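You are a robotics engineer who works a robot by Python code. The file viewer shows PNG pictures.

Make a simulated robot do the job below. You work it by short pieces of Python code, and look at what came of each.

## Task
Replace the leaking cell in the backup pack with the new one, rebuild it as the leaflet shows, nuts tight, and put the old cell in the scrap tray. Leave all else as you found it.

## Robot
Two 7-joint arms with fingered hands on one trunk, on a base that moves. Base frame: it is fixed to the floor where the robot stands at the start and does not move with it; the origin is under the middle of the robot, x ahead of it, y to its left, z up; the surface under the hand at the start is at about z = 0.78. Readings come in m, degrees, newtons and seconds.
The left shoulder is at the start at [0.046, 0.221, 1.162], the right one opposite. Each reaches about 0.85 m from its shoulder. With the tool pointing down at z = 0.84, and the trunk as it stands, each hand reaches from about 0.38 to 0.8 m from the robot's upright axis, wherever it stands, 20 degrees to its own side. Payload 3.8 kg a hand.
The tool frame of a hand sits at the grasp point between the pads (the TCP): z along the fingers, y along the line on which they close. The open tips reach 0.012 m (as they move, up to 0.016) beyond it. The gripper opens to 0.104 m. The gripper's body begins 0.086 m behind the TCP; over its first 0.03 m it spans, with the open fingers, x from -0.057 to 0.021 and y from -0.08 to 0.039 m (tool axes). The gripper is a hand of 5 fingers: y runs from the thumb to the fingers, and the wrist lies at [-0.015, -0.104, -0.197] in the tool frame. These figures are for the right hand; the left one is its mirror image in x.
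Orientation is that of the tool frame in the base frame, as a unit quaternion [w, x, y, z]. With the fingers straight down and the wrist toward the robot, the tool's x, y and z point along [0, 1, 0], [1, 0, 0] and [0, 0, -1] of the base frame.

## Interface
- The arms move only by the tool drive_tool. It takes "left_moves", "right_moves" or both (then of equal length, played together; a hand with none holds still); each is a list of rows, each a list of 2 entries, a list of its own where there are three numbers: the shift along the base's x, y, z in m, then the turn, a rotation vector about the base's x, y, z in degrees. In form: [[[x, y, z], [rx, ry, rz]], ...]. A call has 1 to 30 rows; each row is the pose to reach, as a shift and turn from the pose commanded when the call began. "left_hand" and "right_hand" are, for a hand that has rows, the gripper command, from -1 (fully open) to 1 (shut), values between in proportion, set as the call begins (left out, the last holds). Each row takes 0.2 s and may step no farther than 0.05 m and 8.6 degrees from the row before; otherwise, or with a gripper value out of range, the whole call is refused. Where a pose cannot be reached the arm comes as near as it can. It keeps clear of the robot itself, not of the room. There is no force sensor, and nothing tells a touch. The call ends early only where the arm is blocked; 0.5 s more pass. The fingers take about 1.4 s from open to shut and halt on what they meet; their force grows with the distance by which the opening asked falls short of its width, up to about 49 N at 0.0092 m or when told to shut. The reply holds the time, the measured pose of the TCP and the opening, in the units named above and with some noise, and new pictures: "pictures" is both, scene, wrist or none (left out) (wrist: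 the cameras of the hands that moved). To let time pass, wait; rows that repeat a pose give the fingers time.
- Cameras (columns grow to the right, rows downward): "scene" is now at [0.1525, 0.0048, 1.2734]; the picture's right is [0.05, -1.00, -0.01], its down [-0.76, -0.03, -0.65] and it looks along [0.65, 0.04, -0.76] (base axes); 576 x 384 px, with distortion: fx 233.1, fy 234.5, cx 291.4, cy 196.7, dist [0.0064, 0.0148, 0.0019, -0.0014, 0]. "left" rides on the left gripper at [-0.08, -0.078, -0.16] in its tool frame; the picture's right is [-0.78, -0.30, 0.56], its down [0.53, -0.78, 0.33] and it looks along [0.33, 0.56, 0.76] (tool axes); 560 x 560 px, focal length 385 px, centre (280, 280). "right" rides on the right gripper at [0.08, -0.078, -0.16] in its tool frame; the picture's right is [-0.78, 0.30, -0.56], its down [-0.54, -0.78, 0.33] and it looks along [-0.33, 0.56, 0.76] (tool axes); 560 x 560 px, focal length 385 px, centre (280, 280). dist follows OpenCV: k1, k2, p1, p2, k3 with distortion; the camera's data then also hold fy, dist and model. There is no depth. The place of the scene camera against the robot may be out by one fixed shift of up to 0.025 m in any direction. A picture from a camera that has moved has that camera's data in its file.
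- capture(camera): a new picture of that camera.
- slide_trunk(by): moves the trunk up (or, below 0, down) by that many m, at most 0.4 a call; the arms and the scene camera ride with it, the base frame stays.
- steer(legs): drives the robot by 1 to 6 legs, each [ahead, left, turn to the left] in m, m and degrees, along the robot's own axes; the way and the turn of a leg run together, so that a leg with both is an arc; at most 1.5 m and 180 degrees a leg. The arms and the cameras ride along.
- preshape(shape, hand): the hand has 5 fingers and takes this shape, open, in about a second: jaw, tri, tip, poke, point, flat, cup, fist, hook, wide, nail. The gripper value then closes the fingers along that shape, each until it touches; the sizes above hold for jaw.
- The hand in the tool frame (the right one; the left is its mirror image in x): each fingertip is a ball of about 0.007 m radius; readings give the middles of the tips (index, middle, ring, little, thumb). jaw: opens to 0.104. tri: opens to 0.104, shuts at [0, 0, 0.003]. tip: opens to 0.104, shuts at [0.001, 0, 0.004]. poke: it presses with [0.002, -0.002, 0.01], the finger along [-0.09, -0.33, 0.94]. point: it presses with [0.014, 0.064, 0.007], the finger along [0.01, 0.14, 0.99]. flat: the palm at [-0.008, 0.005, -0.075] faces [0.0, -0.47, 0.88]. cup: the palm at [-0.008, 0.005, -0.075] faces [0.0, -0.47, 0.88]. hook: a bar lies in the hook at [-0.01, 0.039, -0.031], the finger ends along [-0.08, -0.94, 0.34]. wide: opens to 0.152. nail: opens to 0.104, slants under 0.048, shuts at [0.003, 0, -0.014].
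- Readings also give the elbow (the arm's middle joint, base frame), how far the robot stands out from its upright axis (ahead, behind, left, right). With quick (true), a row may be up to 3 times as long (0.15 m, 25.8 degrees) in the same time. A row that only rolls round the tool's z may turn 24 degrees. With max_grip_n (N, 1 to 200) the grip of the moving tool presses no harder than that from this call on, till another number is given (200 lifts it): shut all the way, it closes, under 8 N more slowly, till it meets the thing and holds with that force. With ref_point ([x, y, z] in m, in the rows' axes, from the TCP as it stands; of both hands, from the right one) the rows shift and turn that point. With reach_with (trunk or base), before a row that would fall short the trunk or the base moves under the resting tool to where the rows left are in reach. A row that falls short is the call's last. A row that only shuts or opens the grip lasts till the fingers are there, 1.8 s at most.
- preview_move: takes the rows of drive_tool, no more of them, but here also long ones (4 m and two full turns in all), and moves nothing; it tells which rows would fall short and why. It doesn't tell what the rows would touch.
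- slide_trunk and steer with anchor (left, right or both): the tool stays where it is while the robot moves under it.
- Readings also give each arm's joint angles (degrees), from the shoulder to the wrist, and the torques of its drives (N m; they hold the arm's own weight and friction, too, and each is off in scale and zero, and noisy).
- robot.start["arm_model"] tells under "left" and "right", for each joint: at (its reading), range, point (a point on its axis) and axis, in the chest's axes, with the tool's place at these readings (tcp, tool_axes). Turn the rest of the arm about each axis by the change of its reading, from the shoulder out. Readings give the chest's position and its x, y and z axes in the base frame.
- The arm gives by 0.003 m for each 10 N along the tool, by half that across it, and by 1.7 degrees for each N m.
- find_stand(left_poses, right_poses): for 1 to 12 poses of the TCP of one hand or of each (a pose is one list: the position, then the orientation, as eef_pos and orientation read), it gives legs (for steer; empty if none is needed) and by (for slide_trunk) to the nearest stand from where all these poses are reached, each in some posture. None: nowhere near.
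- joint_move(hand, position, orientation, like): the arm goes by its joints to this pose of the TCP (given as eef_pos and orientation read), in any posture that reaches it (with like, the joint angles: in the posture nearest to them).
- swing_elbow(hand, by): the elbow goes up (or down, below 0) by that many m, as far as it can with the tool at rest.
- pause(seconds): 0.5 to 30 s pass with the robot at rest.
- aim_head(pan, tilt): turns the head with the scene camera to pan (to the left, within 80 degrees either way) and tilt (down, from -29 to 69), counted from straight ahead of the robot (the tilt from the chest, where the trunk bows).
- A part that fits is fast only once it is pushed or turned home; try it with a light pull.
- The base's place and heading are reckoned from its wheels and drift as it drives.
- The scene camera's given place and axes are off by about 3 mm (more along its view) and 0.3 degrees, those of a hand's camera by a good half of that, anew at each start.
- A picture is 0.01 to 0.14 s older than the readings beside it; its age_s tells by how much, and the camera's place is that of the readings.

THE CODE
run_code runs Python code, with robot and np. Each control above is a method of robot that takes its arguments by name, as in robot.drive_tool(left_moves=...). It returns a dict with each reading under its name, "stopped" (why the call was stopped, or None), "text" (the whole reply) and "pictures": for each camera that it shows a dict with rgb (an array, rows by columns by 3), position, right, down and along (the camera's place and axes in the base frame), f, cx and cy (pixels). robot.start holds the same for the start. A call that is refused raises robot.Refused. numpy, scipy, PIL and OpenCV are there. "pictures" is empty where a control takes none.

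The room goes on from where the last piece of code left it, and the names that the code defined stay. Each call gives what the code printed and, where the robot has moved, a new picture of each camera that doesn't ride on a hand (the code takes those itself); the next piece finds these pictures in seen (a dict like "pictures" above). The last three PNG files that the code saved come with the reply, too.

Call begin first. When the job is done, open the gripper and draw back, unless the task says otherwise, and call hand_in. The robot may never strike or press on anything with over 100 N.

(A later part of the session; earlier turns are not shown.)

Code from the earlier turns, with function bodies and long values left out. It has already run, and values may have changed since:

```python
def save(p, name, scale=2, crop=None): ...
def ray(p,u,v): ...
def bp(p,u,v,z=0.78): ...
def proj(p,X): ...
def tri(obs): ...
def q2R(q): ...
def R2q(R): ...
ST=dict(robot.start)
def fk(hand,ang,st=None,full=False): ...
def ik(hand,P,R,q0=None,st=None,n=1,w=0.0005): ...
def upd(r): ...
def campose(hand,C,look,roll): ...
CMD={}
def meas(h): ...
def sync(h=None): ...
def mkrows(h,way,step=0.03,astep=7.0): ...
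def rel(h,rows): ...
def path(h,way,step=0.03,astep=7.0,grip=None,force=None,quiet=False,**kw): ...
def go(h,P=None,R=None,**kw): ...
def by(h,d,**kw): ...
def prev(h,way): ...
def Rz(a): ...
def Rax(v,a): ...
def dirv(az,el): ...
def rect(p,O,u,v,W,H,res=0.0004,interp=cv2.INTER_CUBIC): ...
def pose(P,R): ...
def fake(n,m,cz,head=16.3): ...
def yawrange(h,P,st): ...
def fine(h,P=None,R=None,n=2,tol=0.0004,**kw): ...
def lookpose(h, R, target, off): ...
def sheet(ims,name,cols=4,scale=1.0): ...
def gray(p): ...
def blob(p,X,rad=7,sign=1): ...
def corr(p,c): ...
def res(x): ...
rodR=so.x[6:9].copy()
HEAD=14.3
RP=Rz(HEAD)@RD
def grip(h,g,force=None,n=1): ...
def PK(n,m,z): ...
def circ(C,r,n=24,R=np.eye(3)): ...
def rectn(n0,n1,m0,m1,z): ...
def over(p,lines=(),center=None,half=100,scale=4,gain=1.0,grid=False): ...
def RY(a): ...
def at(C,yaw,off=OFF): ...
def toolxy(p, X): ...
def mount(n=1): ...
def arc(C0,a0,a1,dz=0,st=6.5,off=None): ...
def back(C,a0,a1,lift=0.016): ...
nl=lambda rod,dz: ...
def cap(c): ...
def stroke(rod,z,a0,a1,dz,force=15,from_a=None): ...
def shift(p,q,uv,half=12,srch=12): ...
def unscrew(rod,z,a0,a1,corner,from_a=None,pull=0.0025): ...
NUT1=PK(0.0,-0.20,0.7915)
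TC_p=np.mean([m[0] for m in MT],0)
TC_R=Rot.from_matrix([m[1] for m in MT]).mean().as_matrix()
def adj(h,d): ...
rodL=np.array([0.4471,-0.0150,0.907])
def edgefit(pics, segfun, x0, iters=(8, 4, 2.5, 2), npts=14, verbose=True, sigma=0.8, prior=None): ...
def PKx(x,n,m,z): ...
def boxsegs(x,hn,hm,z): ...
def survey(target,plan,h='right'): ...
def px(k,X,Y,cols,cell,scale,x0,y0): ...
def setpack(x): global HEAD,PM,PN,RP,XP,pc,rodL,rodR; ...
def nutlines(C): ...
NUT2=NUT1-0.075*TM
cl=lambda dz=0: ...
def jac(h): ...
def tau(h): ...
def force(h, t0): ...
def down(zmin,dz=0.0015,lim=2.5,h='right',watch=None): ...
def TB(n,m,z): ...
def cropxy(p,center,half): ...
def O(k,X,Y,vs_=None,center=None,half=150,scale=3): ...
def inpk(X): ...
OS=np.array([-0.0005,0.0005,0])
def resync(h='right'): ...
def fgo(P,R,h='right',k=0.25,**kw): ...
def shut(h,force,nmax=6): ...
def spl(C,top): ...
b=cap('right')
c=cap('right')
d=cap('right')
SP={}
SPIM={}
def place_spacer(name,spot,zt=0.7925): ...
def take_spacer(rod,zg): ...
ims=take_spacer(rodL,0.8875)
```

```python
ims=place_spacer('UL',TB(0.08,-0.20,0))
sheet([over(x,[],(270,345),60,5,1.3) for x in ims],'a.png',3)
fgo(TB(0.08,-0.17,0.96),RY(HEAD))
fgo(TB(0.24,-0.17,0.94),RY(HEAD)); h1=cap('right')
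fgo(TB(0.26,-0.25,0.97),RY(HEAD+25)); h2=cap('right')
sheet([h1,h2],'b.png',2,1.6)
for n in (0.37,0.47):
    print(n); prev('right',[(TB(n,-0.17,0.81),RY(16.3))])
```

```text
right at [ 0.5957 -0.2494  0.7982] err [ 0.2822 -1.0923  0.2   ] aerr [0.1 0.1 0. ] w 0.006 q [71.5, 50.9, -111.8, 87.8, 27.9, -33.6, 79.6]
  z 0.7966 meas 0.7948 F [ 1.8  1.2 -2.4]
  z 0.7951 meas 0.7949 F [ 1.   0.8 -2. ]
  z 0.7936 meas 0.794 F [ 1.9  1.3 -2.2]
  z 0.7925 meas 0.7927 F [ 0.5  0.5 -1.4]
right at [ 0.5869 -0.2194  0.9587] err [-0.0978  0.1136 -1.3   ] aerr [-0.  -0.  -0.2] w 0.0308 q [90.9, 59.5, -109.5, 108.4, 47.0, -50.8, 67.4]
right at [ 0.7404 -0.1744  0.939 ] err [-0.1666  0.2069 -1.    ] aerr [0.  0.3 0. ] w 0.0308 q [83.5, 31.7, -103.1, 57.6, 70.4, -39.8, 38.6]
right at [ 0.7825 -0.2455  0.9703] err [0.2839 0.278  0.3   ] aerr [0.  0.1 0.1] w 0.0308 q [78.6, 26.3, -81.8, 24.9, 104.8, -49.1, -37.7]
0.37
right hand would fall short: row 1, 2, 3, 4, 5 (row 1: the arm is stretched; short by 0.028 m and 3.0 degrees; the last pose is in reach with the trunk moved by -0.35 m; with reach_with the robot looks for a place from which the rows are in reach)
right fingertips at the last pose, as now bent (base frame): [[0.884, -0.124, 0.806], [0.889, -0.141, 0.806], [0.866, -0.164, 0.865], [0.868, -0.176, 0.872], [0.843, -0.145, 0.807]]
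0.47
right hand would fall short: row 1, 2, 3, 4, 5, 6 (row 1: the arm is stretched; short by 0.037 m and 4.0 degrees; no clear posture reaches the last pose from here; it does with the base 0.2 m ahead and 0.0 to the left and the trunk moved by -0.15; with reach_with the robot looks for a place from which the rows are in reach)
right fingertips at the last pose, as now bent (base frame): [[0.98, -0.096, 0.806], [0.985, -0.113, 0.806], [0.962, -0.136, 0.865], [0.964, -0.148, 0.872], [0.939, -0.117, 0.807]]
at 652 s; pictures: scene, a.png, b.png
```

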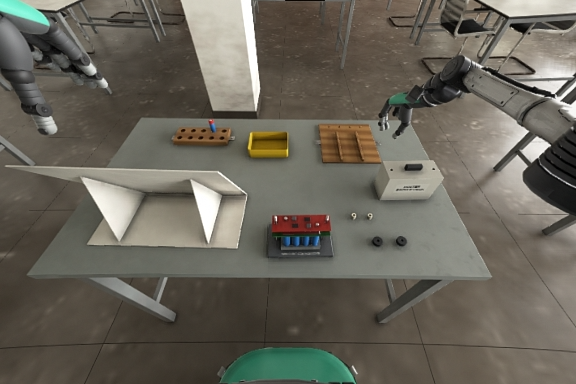

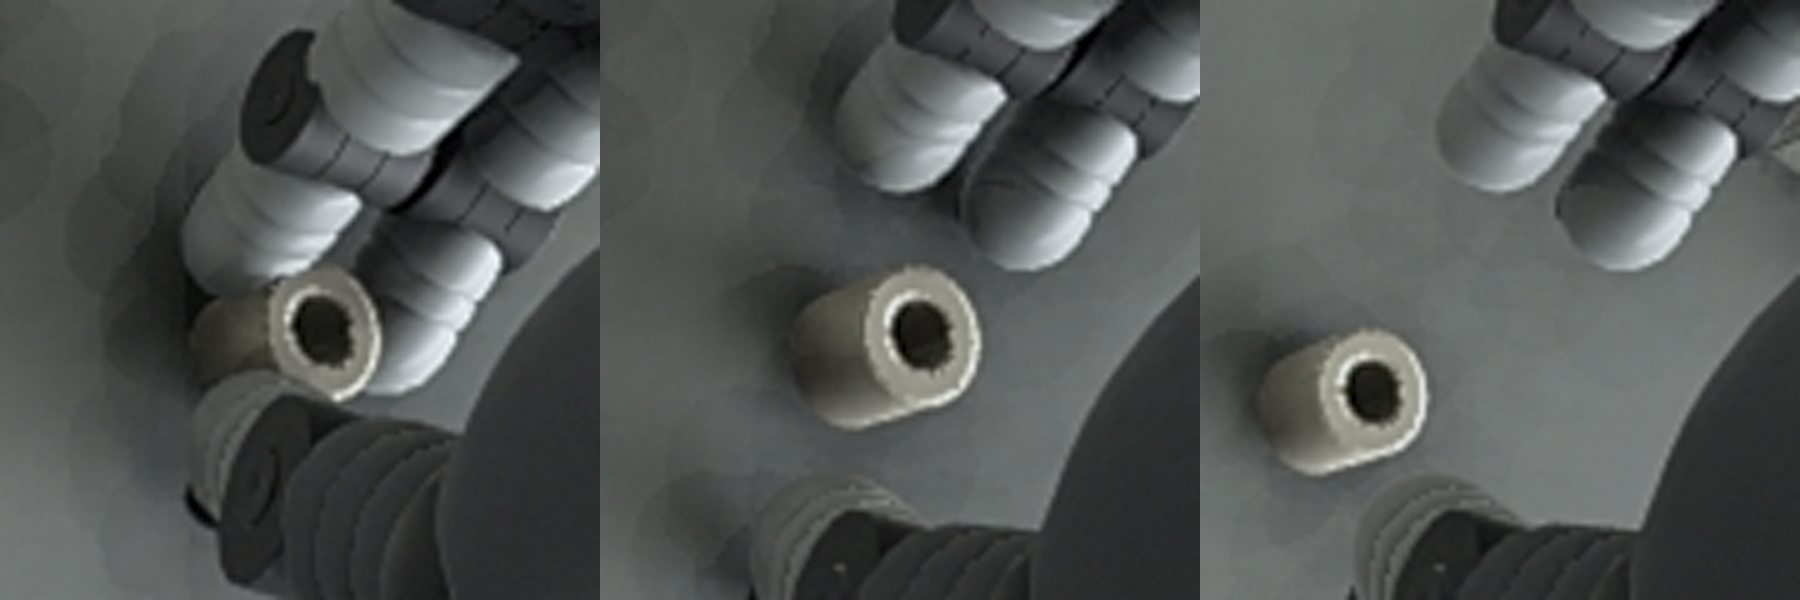

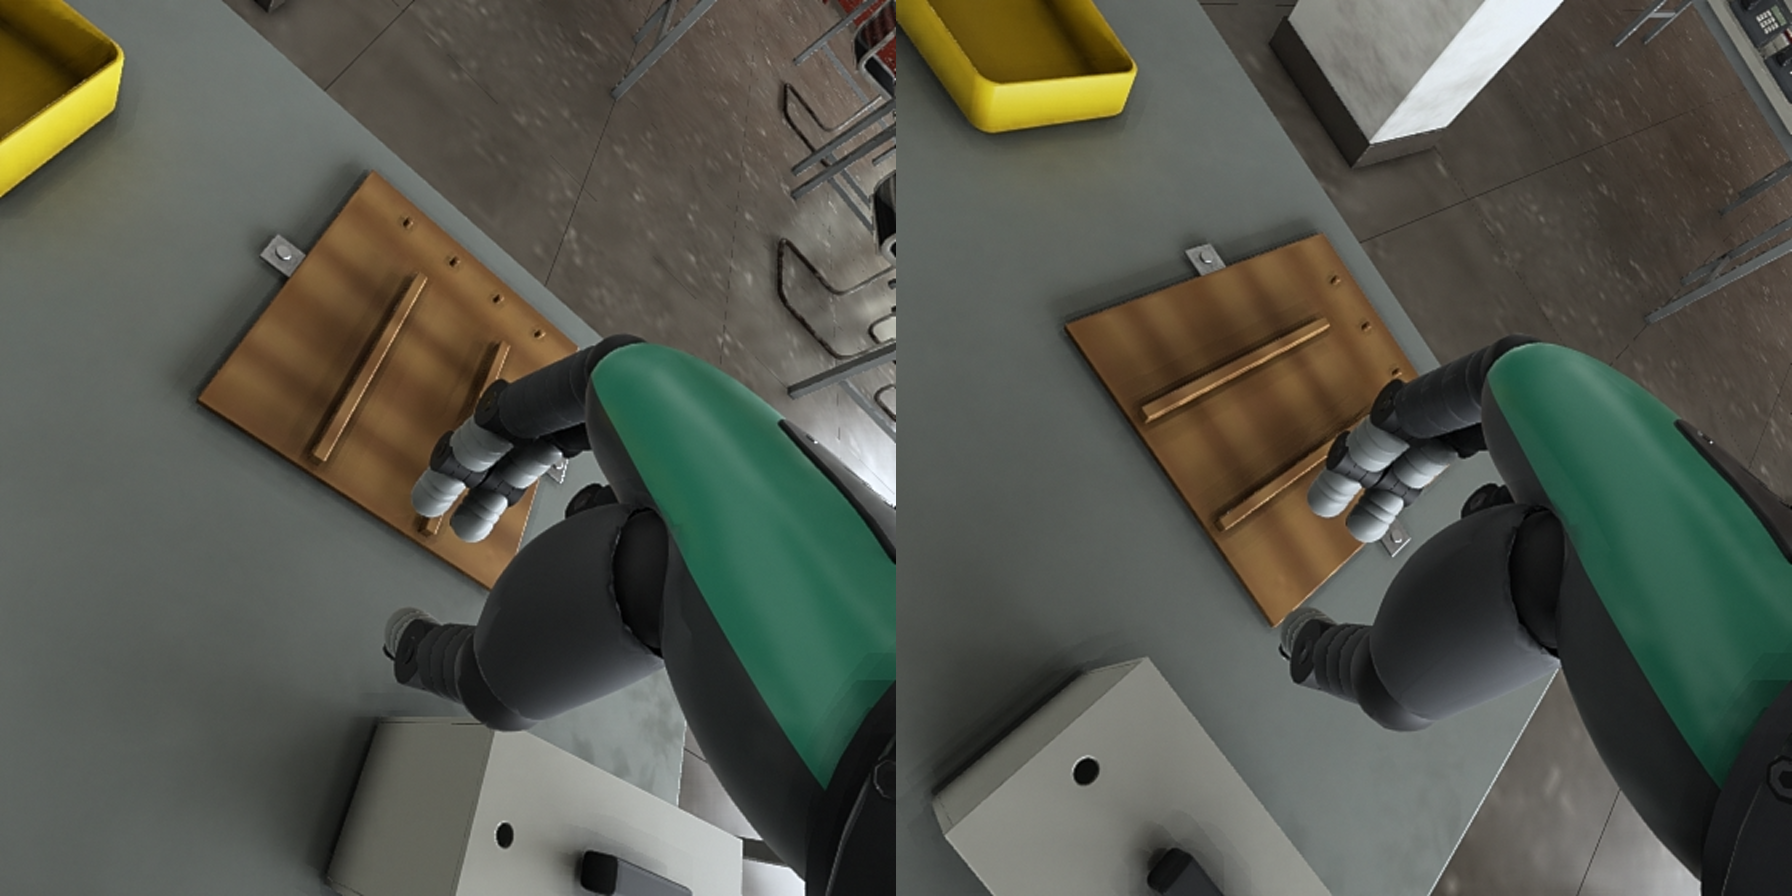

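```python
fgo(TB(0.05,-0.25,0.95),RY(HEAD))
vn=survey(TB(0,-0.237,0.79),[(17,[0.04,0.04,0.10]),(70,[0.05,0.04,0.10]),(115,[0.05,0.04,0.10])])
def darkhole(p,X): return blob(p,X,rad=9,sign=-1)
NUTS=[]
for g in (NUT1,NUT2):
    G=np.array([g[0],g[1],0.792]); 
    X,e=tri([(p,)+tuple(darkhole(p,G)) for p in vn]); print(X,e,X-G); NUTS.append(X)
sheet([over(q,nutlines(NUTS[0])+nutlines(NUTS[1]),TB(0,-0.237,0.79),100,3,1.5) for q in vn],'b.png',3)
fgo(PK(0,-0.1,0.96),RY(HEAD)); fgo(PK(0.0015,0,0.95),RP); grip('right',-0.25,force=15,n=2)
def bl(z,hn=0.0243,dn=0): return [rectn(-hn+dn,hn+dn,-0.075,0.075,z),circ(PK(dn,0.065,z),0.004),circ(PK(dn,-0.065,z),0.004)]
fgo(PK(0.0015,0,0.8765),RP,step=0.012); a=cap('right')
sheet([over(a,bl(0.875),(210,335),150,3,1.5)],'a.png',1)
```

```text
right at [ 0.5823 -0.3036  0.9501] err [1.6431 1.118  0.1   ] aerr [-0.2 -0.3  0.1] w 0.0308 q [81.7, 74.0, -101.8, 111.2, 47.4, -45.2, 55.6]
[ 0.5122 -0.2772  0.7972] [0.0008 0.0011 0.0009] [ 0.0001 -0.0048  0.0052]
[ 0.5324 -0.342   0.7966] [0.001  0.0013 0.0011] [-0.0009  0.0024  0.0046]
right at [ 0.4895 -0.1578  0.9606] err [-0.5874 -0.5464  0.6   ] aerr [-0.2 -0.  -0.2] w 0.0308 q [86.1, 54.5, -107.4, 123.5, 36.2, -65.6, 84.6]
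right at [ 0.4611 -0.0611  0.9505] err [-0.9333  0.1577  0.5   ] aerr [-0.   0.2  0. ] w 0.0308 q [83.0, 34.8, -104.4, 115.6, 36.6, -74.3, 92.6]
right at [ 0.4622 -0.0607  0.8749] err [ 0.1667  0.5577 -1.6   ] aerr [-0.   0.2  0. ] w 0.063 q [76.5, 31.3, -109.9, 107.8, 28.0, -68.2, 97.0]
at 667 s; pictures: scene, b.png, a.png
```

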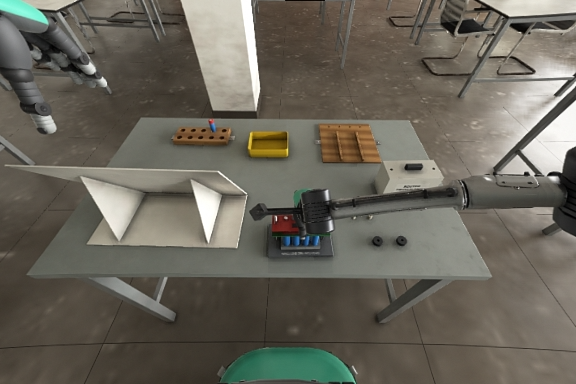

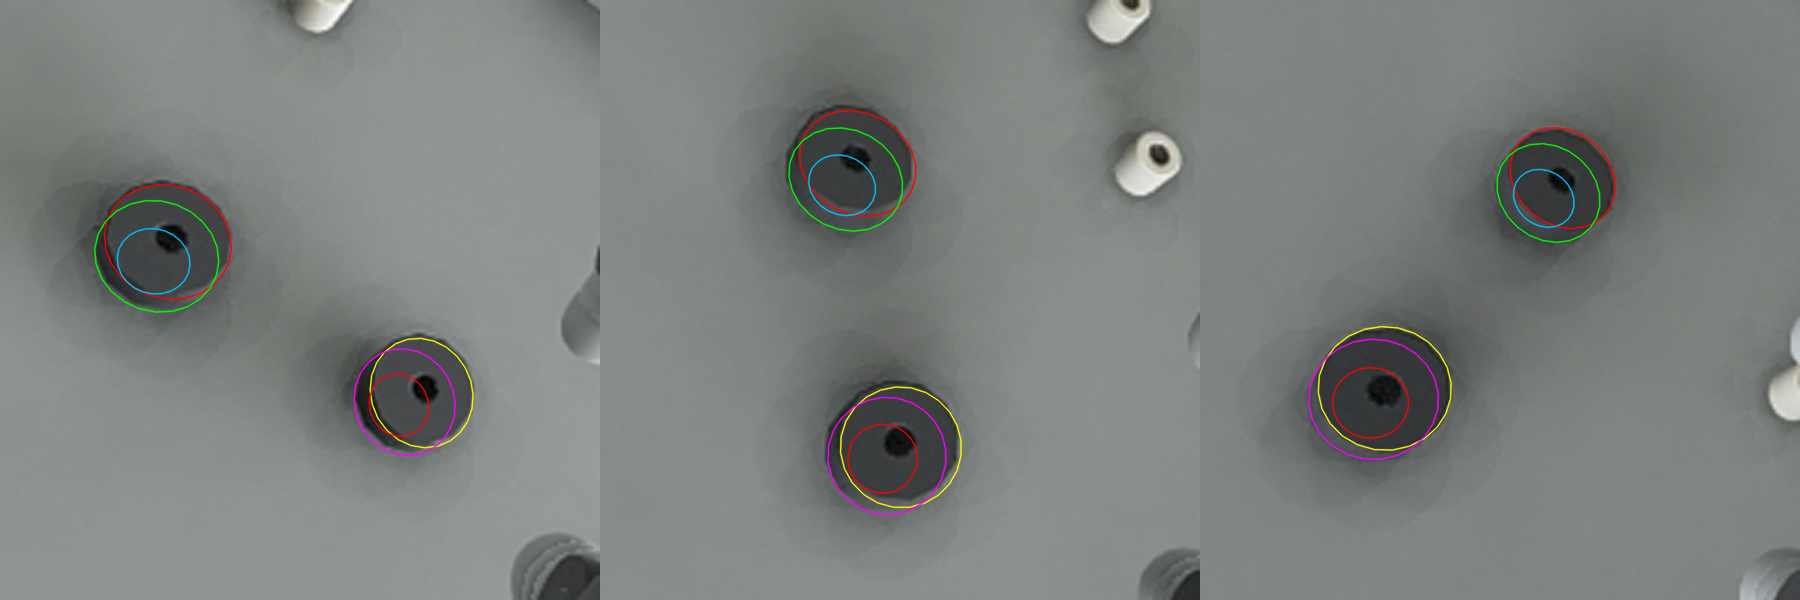

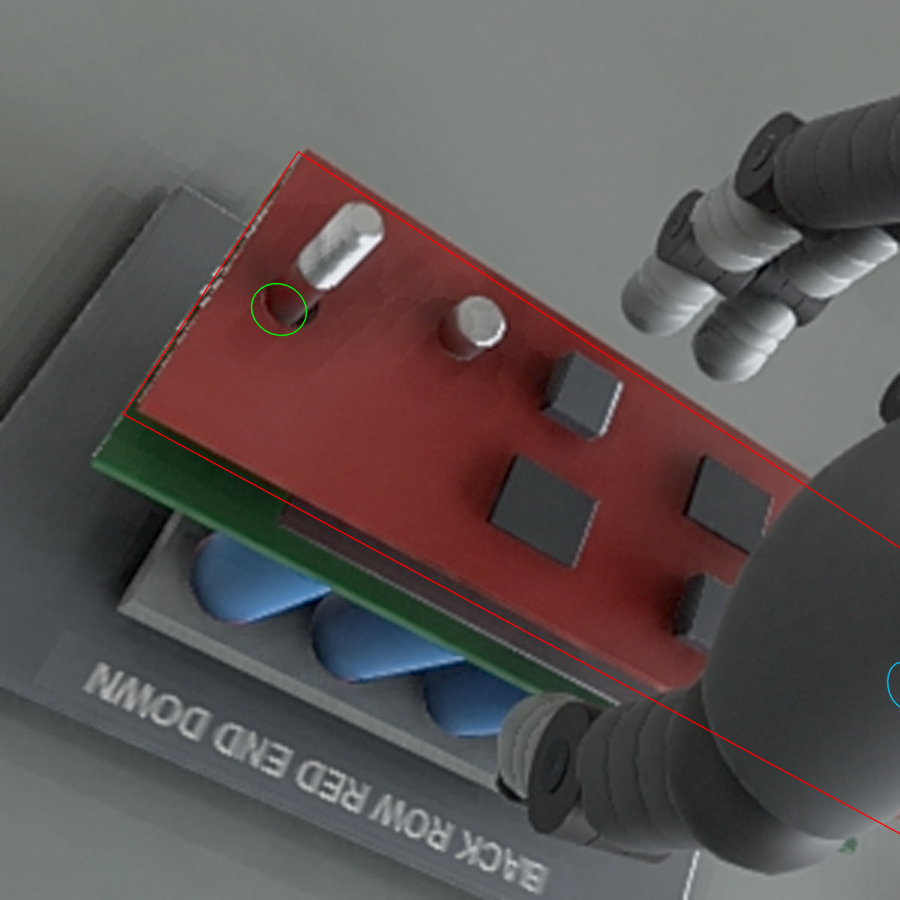

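```python
shut('right',10); b=cap('right'); t0=tau('right')
by('right',[0,0,0.006],step=0.002); c=cap('right'); print(force('right',t0),ST['right_fingertips'])
sheet([over(x,bl(0.875+dz),(210,335),150,3,1.5) for x,dz in ((b,0),(c,0.006))],'a.png',2)
```

```text
shut 2 0.0333 [[0.009, 0.0213, 0.003], [-0.0099, 0.0177, 0.0017], [-0.0245, -0.0043, -0.0656], [-0.037, -0.0063, -0.0698], [0.0003, -0.0261, 0.0031]]
right at [ 0.4588 -0.0625  0.8816] err [-3.275  -1.3817 -0.5   ] aerr [-0.1  0.2  0.1] w 0.0331 q [76.9, 31.9, -109.5, 108.9, 28.5, -68.9, 96.7]
[-0.4778 -1.0725  0.895 ] [[0.009, 0.0217, 0.0028], [-0.0099, 0.0177, 0.0017], [-0.0245, -0.0043, -0.0656], [-0.037, -0.0063, -0.0698], [0.0003, -0.0261, 0.0031]]
at 671 s; pictures: scene, a.png
```

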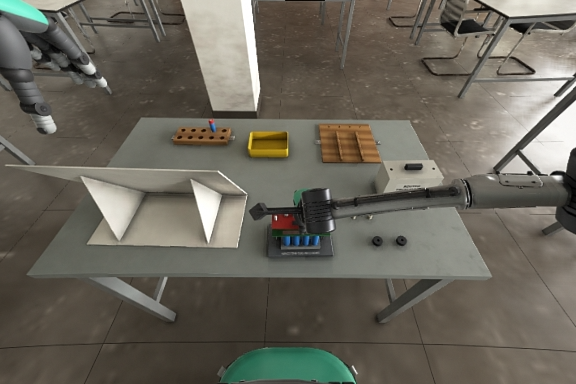

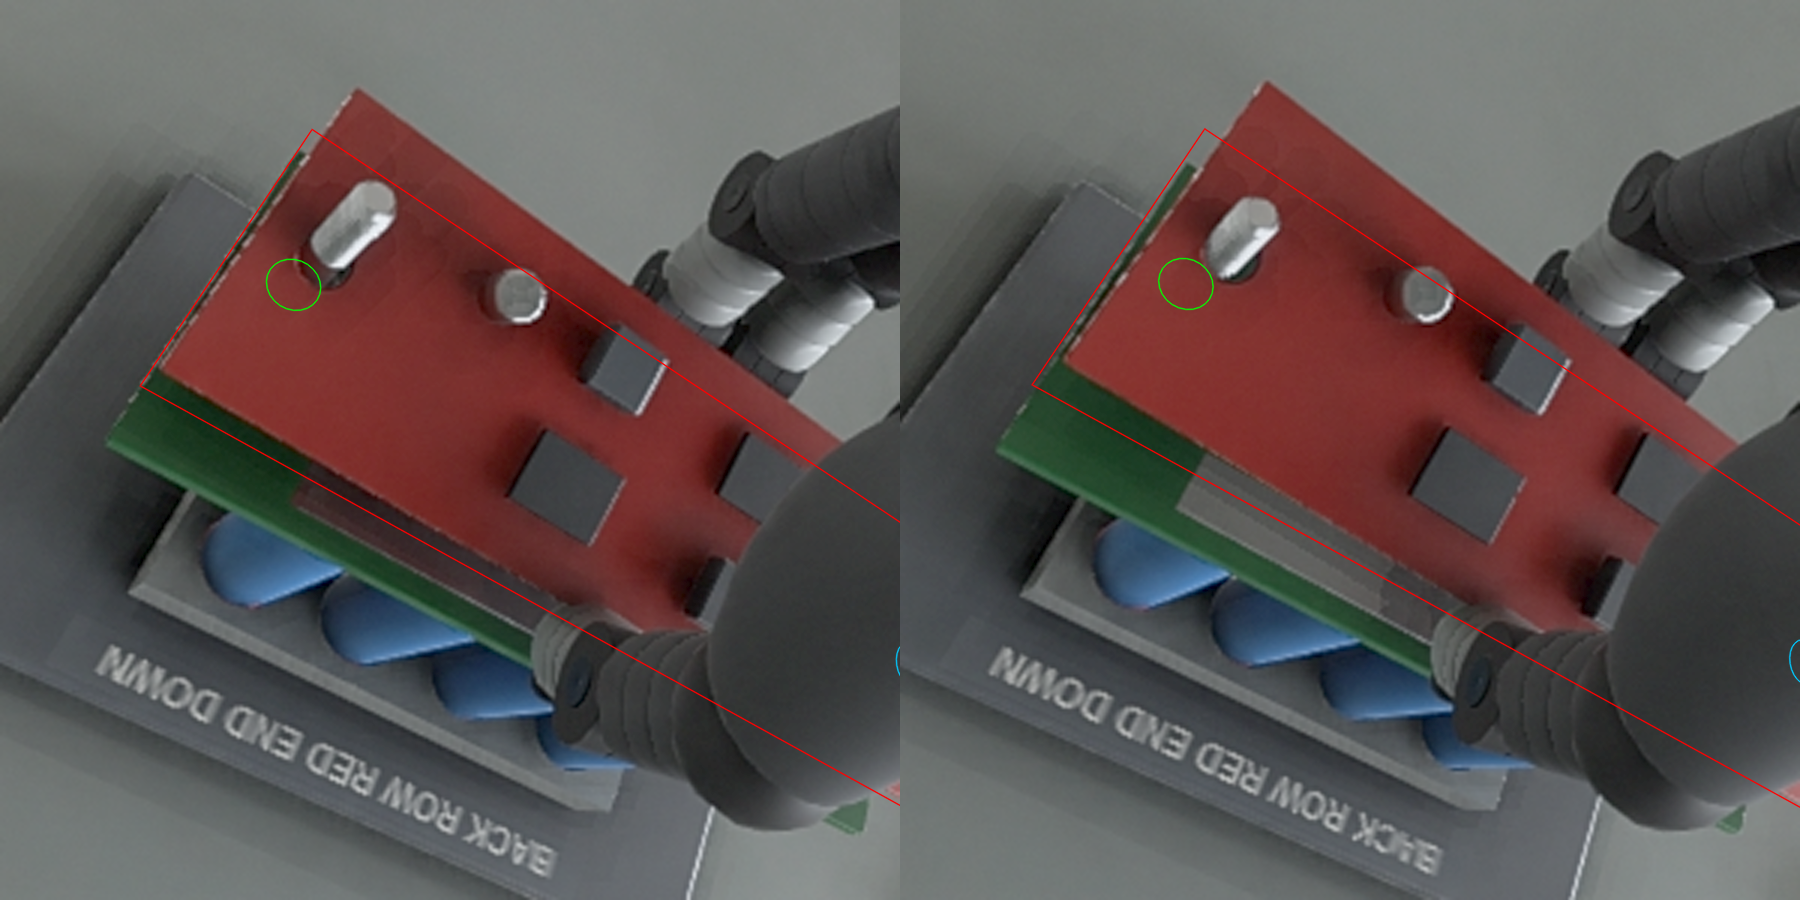

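```python
by('right',[0,0,-0.006],step=0.002); grip('right',-0.25,force=10,n=3); a=cap('right')
fgo(PK(0.0015,0,0.890),RP,step=0.006); fgo(PK(0.001,0,0.880),RP,step=0.006); a2=cap('right')
shut('right',8); b=cap('right')
sheet([over(x,bl(0.875),(210,335),150,3,1.5) for x in (a,a2,b)],'a.png',2)
```

```text
right at [ 0.459  -0.0625  0.8762] err [-3.075  -1.3817  0.1   ] aerr [-0.1  0.2  0.1] w 0.0319 q [76.4, 31.5, -109.6, 108.2, 28.1, -68.5, 96.8]
right at [ 0.4622 -0.0614  0.891 ] err [ 0.1667 -0.1423  1.    ] aerr [-0.2 -0.   0.1] w 0.0645 q [77.5, 32.3, -108.5, 109.6, 29.4, -69.6, 95.8]
right at [ 0.4612 -0.0622  0.8801] err [-0.3555 -0.7949  0.1   ] aerr [-0.3  0.   0.1] w 0.0645 q [76.3, 31.8, -108.9, 108.4, 28.3, -69.0, 96.2]
shut 2 0.0359 [[0.0089, 0.0252, 0.0042], [-0.0079, 0.0247, 0.0042], [-0.0255, -0.0047, -0.0657], [-0.037, -0.005, -0.0713], [0.0008, -0.0254, 0.0032]]
at 679 s; pictures: scene, a.png
```

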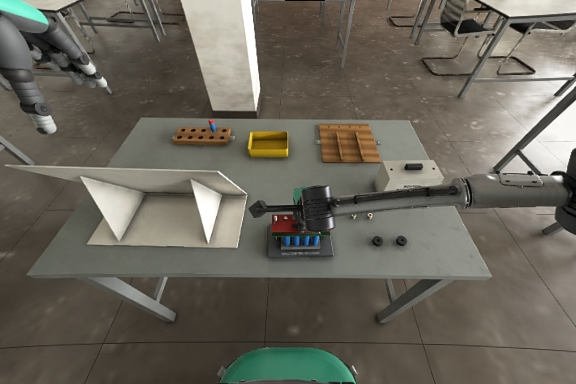

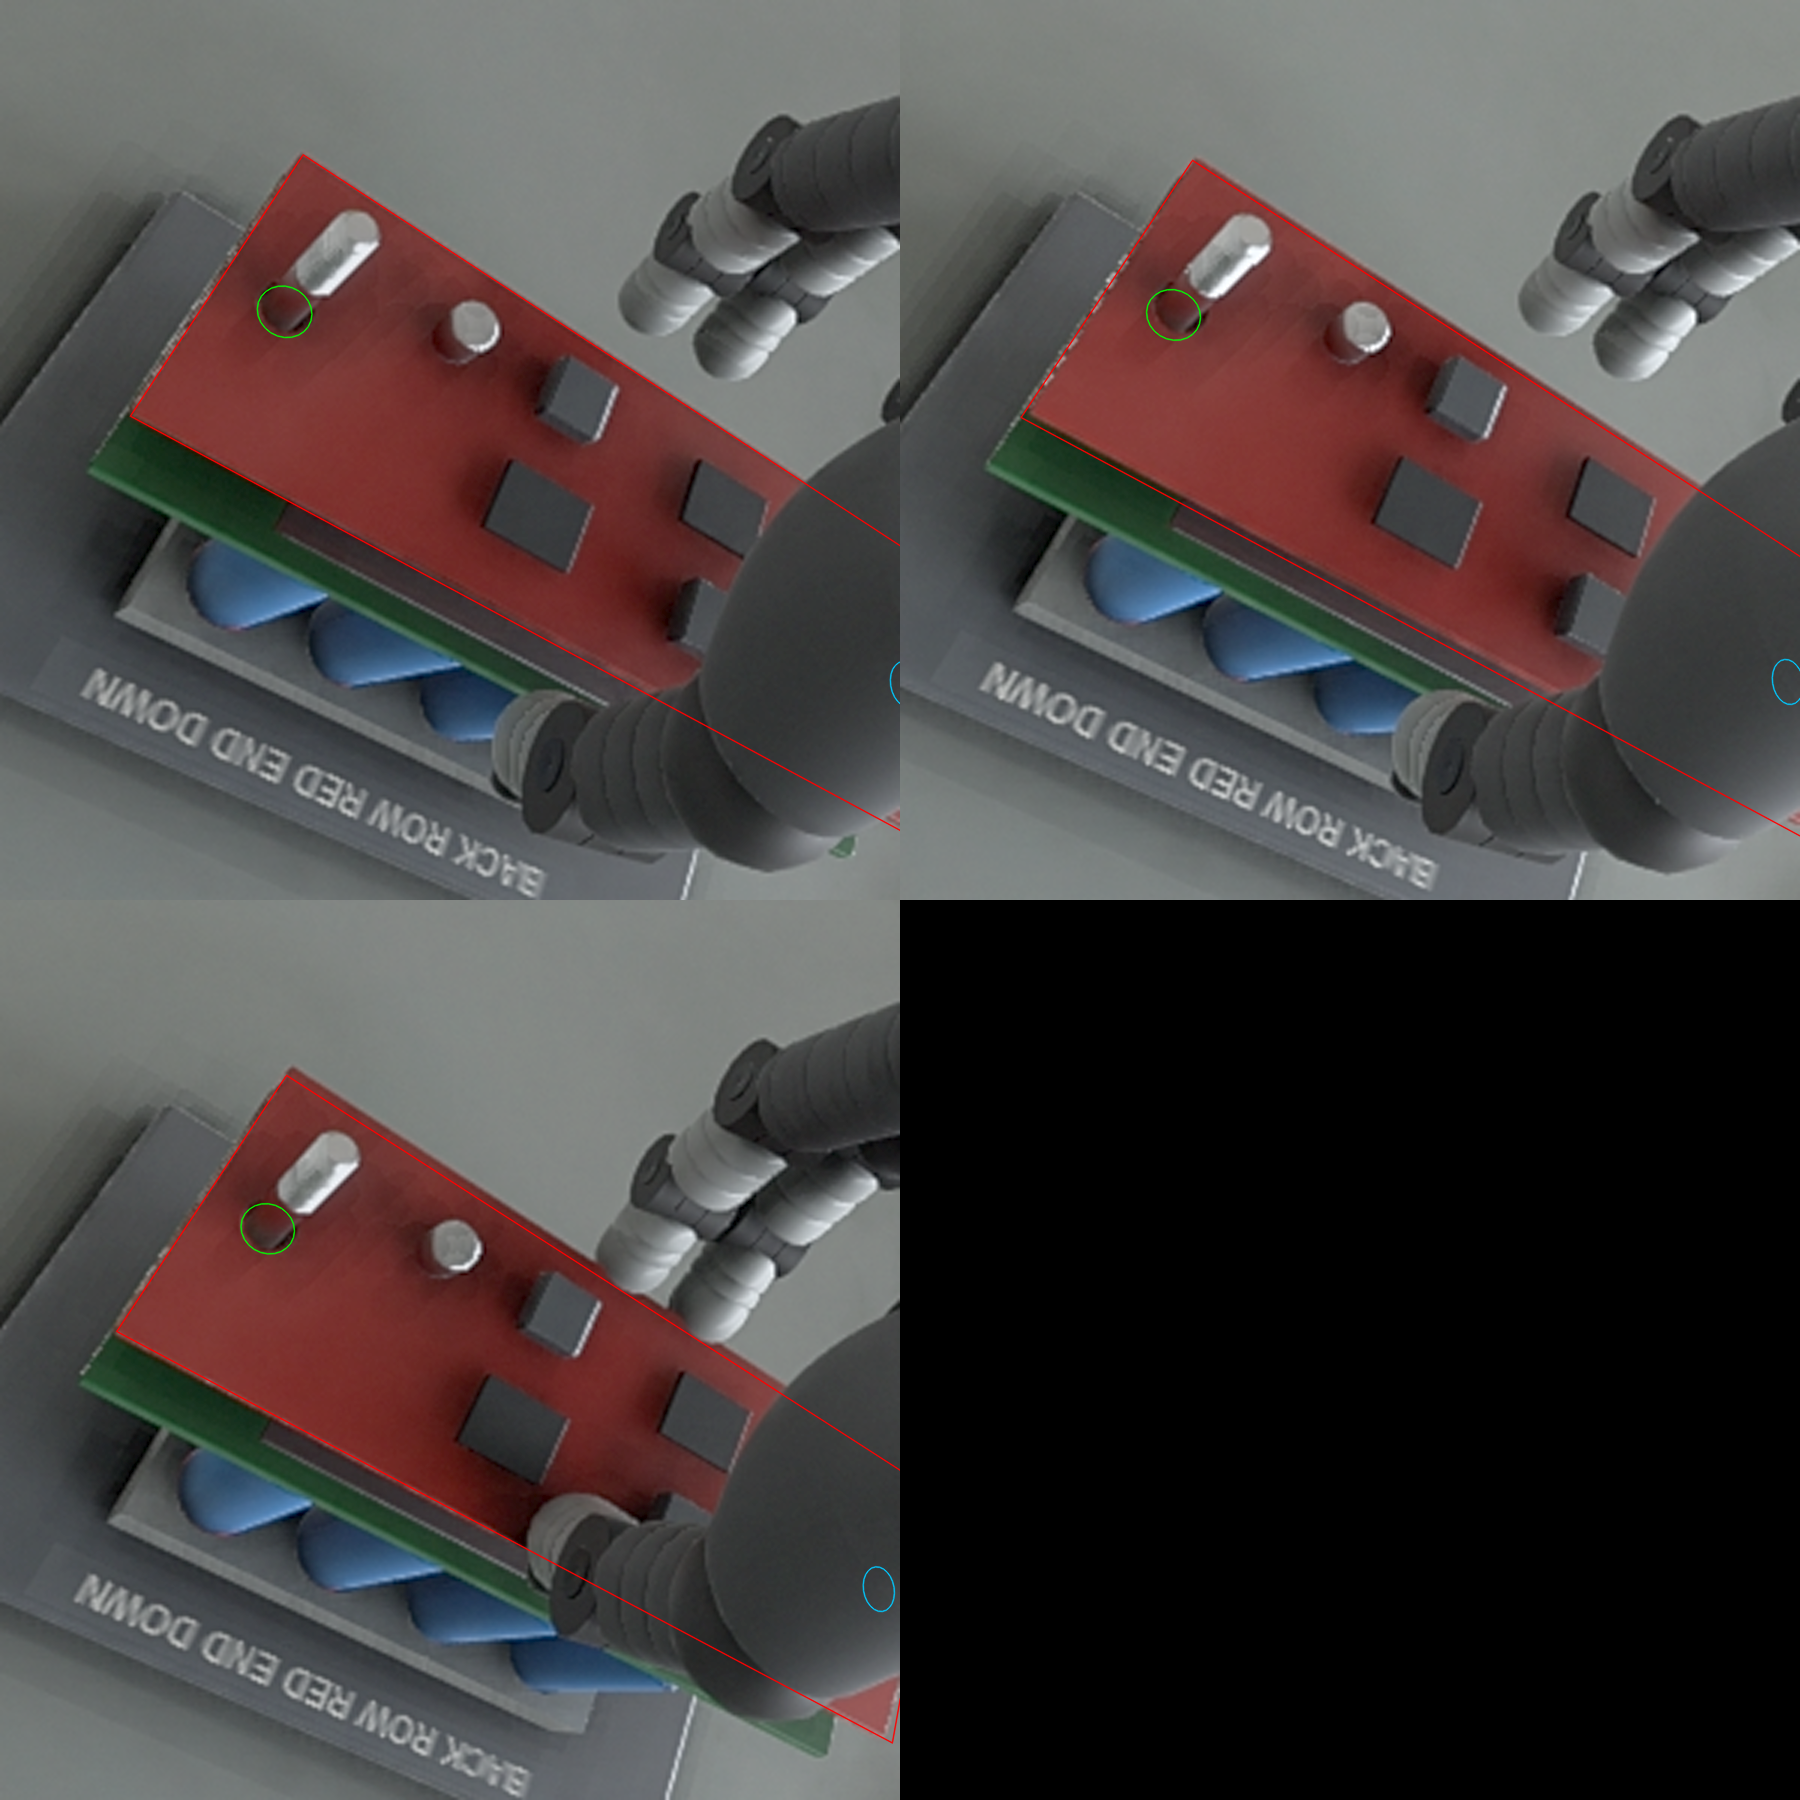

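```python
def balls(p):
    P,R=p['tool']; out=[]
    Rc=np.stack([p['right'],p['down'],p['along']],1)
    for t in p['tips'][[0,1,4]]:
        X=p['position']+Rc@(TC_R.T@(t-TC_p)); d=X-p['position']; d/=np.linalg.norm(d); a=np.cross(d,[0,0,1.]); a/=np.linalg.norm(a)
        out.append(circ(X,0.007,R=np.stack([a,np.cross(d,a),d],1)))
    return out
by('right',[0,0,0.005],step=0.002); c=cap('right'); print(ST['right_fingertips'],shift(b,c,proj(b,PK(0.0243,0.075,0.875))))
sheet([over(x,bl(0.875+dz)+balls(x),(230,335),110,4,1.5) for x,dz in ((a2,0),(b,0),(c,0.005))],'a.png',2)
```

```text
right at [ 0.4633 -0.0604  0.8846] err [ 1.8333  1.2038 -0.425 ] aerr [-0.1 -0.   0.1] w 0.0356 q [76.7, 32.0, -108.5, 108.9, 28.7, -69.3, 95.9]
[[0.009, 0.0259, 0.004], [-0.0082, 0.0259, 0.0036], [-0.0255, -0.0047, -0.0657], [-0.037, -0.005, -0.0713], [0.0008, -0.0254, 0.0032]] (array([-0.6915,  0.3759]), 0.9779363870620728)
at 680 s; pictures: scene, a.png
```

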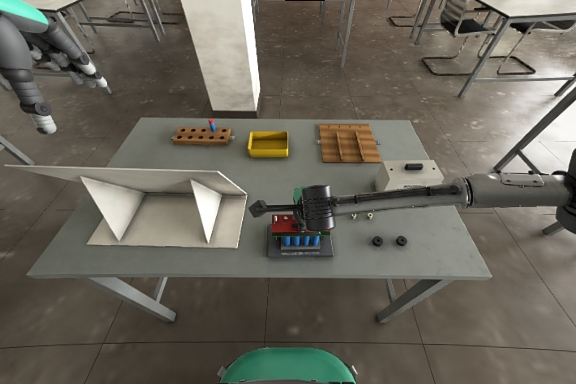

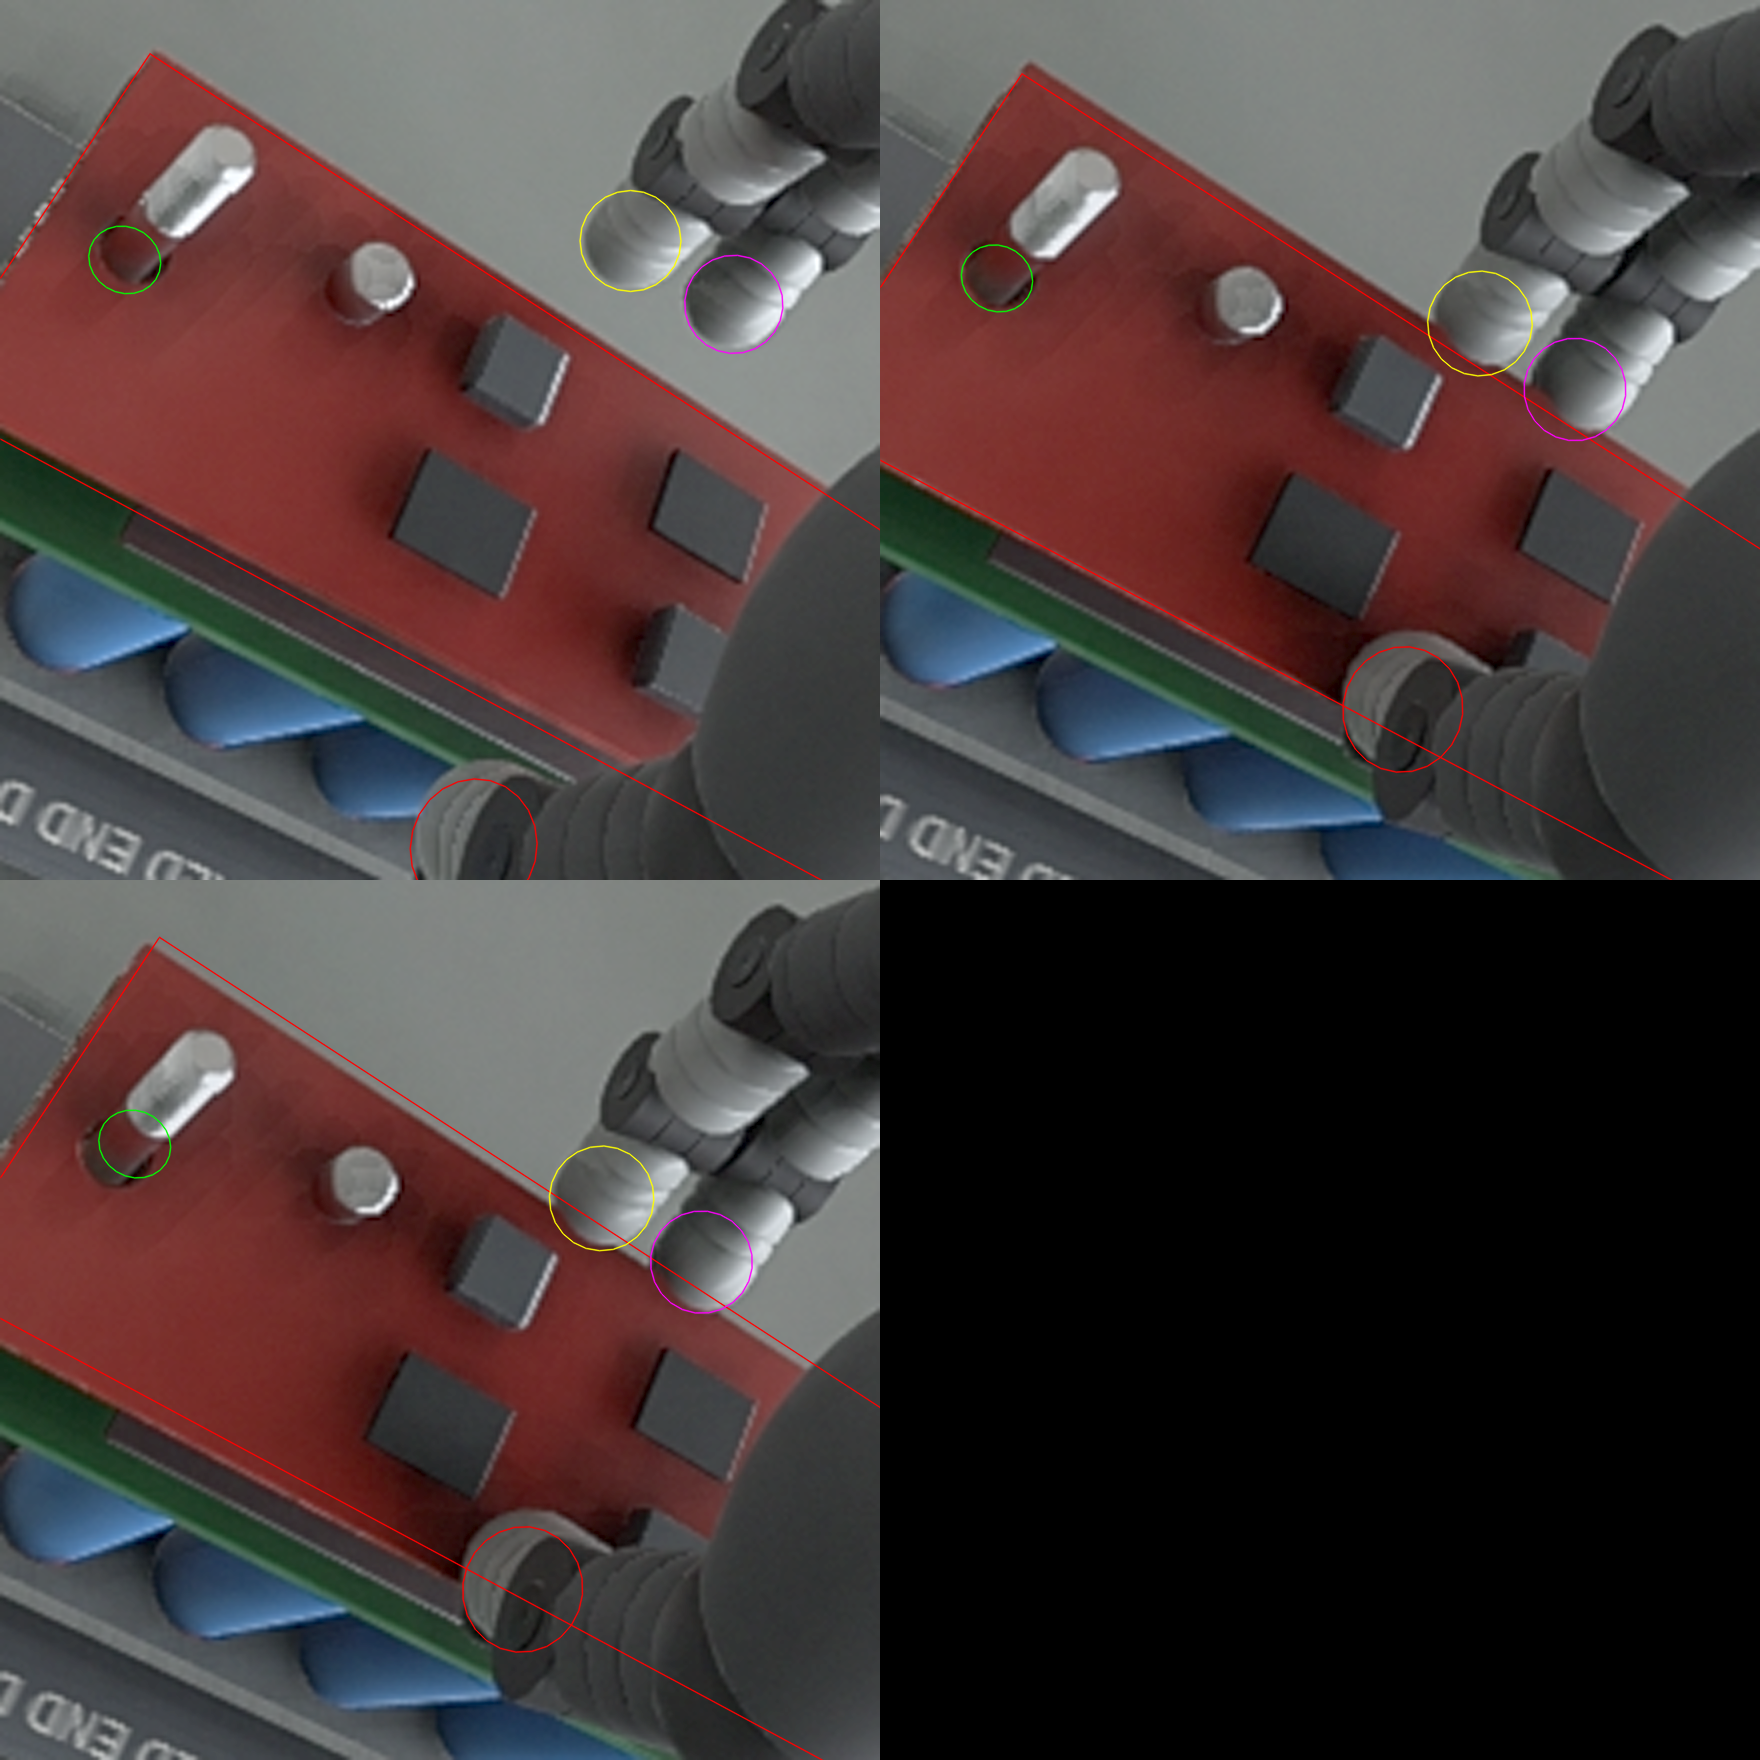

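```python
by('right',[0,0,-0.005],step=0.002); grip('right',-0.12,force=8,n=3); print(ST['right_width'],ST['right_fingertips'])
fgo(PK(0.001,0,0.890),RP,step=0.006); fgo(PK(0.001,0,0.8772),RP,step=0.006); a=cap('right')
shut('right',5); b=cap('right')
sheet([over(x,bl(0.8735)+balls(x),(230,335),110,4,1.5) for x in (a,b)],'a.png',2)
```

```text
right at [ 0.4629 -0.0619  0.8833] err [ 1.4333 -0.2962  3.275 ] aerr [-0.1 -0.2  0.1] w 0.0356 q [76.4, 32.0, -108.5, 108.6, 28.4, -69.1, 96.0]
0.058 [[0.0084, 0.0361, 0.0033], [-0.008, 0.0366, 0.004], [-0.0243, -0.008, -0.0558], [-0.0365, -0.0079, -0.0626], [-0.0004, -0.0372, 0.0025]]
right at [ 0.4611 -0.061   0.8902] err [-0.4555  0.4051  0.2   ] aerr [-0.2 -0.   0. ] w 0.0578 q [78.2, 32.3, -109.0, 109.9, 29.8, -69.5, 96.2]
right at [ 0.4635 -0.0632  0.8776] err [ 1.9445 -1.7949  0.4   ] aerr [-0.2 -0.   0. ] w 0.0578 q [76.7, 31.6, -109.4, 108.2, 28.3, -68.6, 96.6]
shut 1 0.0436 [[0.009, 0.0281, 0.0044], [-0.0096, 0.0286, 0.0038], [-0.0244, -0.0061, -0.0624], [-0.037, -0.0055, -0.0685], [-0.0001, -0.0311, 0.0023]]
at 686 s; pictures: scene, a.png
```

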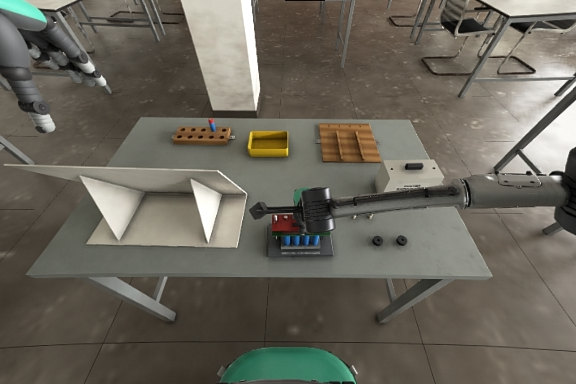

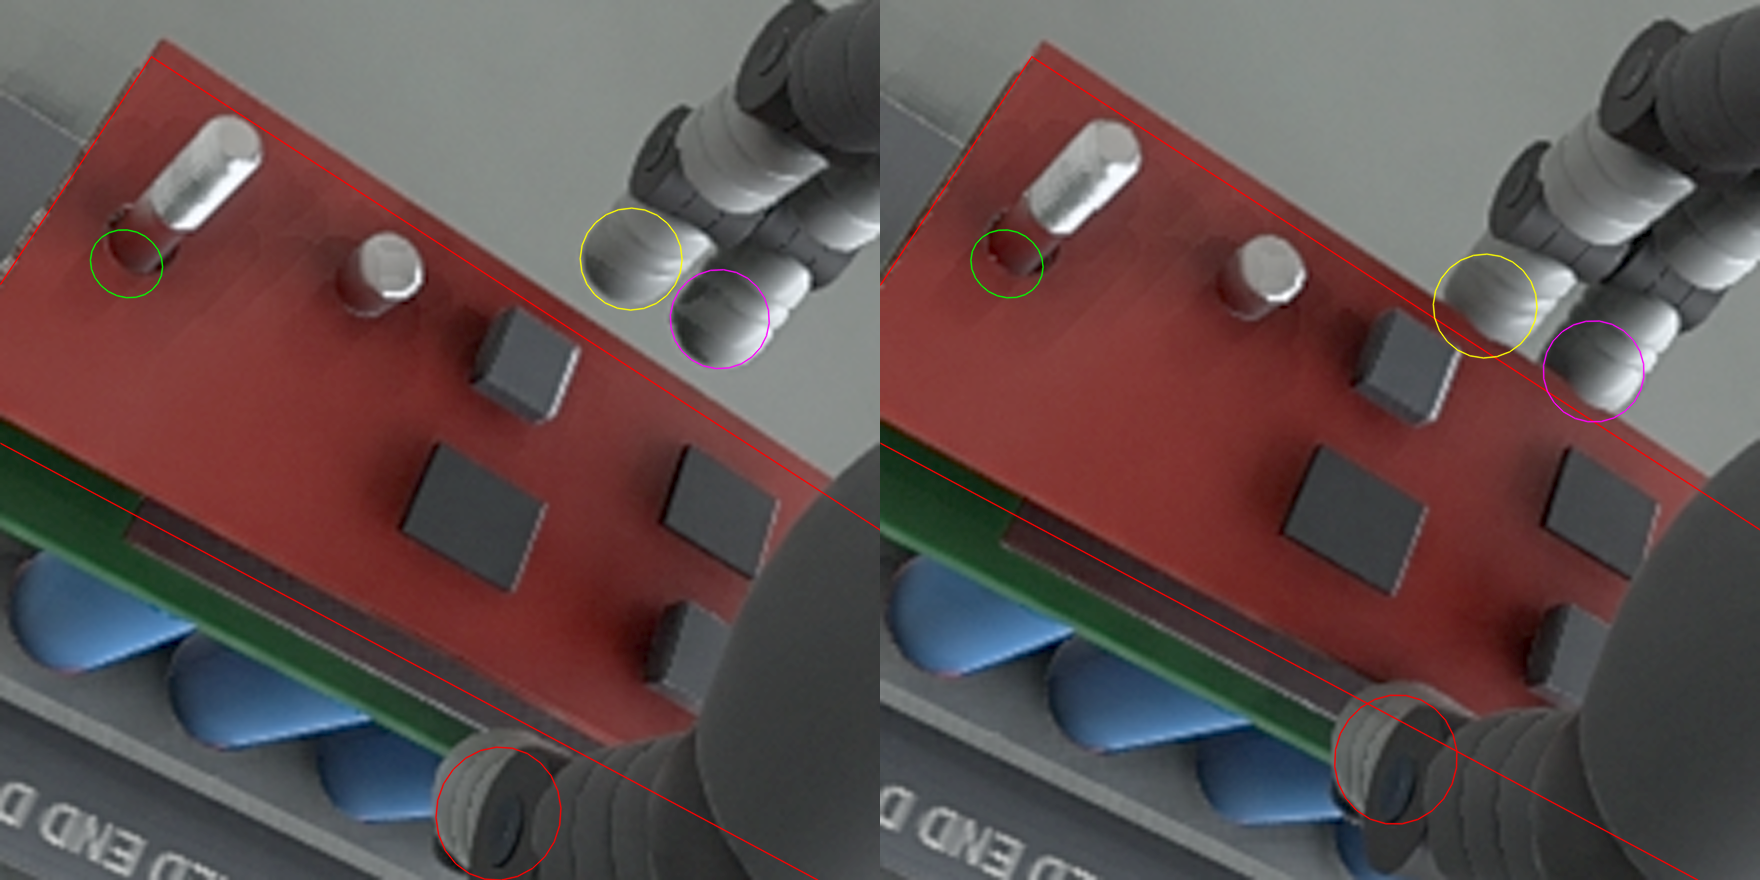

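```python
ims=[];z0=CMD['right'][0][2]
for dz in (0.006,0.012,0.012,0.02):
    by('right',[0,0,dz],step=0.003); c=cap('right'); print(ST['right_fingertips'][:2],ST['right_fingertips'][4],shift(b,c,(151,236))[0],shift(b,c,(232,352))[0])
    ims.append(over(c,[],(230,335),130,3,1.5))
    if ST['right_width']<0.036: break
RED_HELD=c
sheet(ims,'a.png',2)
```

```text
right at [ 0.4622 -0.0617  0.8832] err [ 0.1583  0.1538 -0.1   ] aerr [-0.1 -0.   0. ] w 0.0436 q [77.1, 31.9, -109.0, 108.9, 28.8, -69.0, 96.3]
[[0.009, 0.0281, 0.0044], [-0.0096, 0.0286, 0.0038]] [-0.0001, -0.0311, 0.0023] [ 1.3903 -0.5667] [0.2749 0.141 ]
right at [ 0.4615 -0.062   0.8954] err [-0.5417 -0.1462  0.1   ] aerr [-0.1 -0.   0. ] w 0.0437 q [78.1, 32.6, -108.1, 110.3, 30.1, -70.0, 95.4]
[[0.009, 0.0281, 0.0044], [-0.0096, 0.0286, 0.0038]] [-0.0001, -0.0311, 0.0023] [1.3535 0.1894] [0.0587 0.4098]
right at [ 0.4627 -0.0609  0.9074] err [0.6583 0.9538 0.1   ] aerr [-0.1 -0.   0. ] w 0.0436 q [79.8, 33.1, -107.9, 111.7, 31.7, -70.8, 95.2]
[[0.009, 0.0281, 0.0044], [-0.0096, 0.0286, 0.0038]] [-0.0001, -0.0311, 0.0023] [ 1.6689 -0.4179] [0.1055 0.2561]
right at [ 0.4624 -0.0604  0.9279] err [0.3583 1.4538 0.6   ] aerr [-0.1 -0.   0. ] w 0.0436 q [81.2, 34.0, -106.4, 113.7, 33.8, -72.4, 94.0]
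[[0.009, 0.0281, 0.0044], [-0.0096, 0.0286, 0.0038]] [-0.0001, -0.0311, 0.0023] [ 1.6437 -0.3127] [0.0705 0.2643]
at 691 s; pictures: scene, a.png
```

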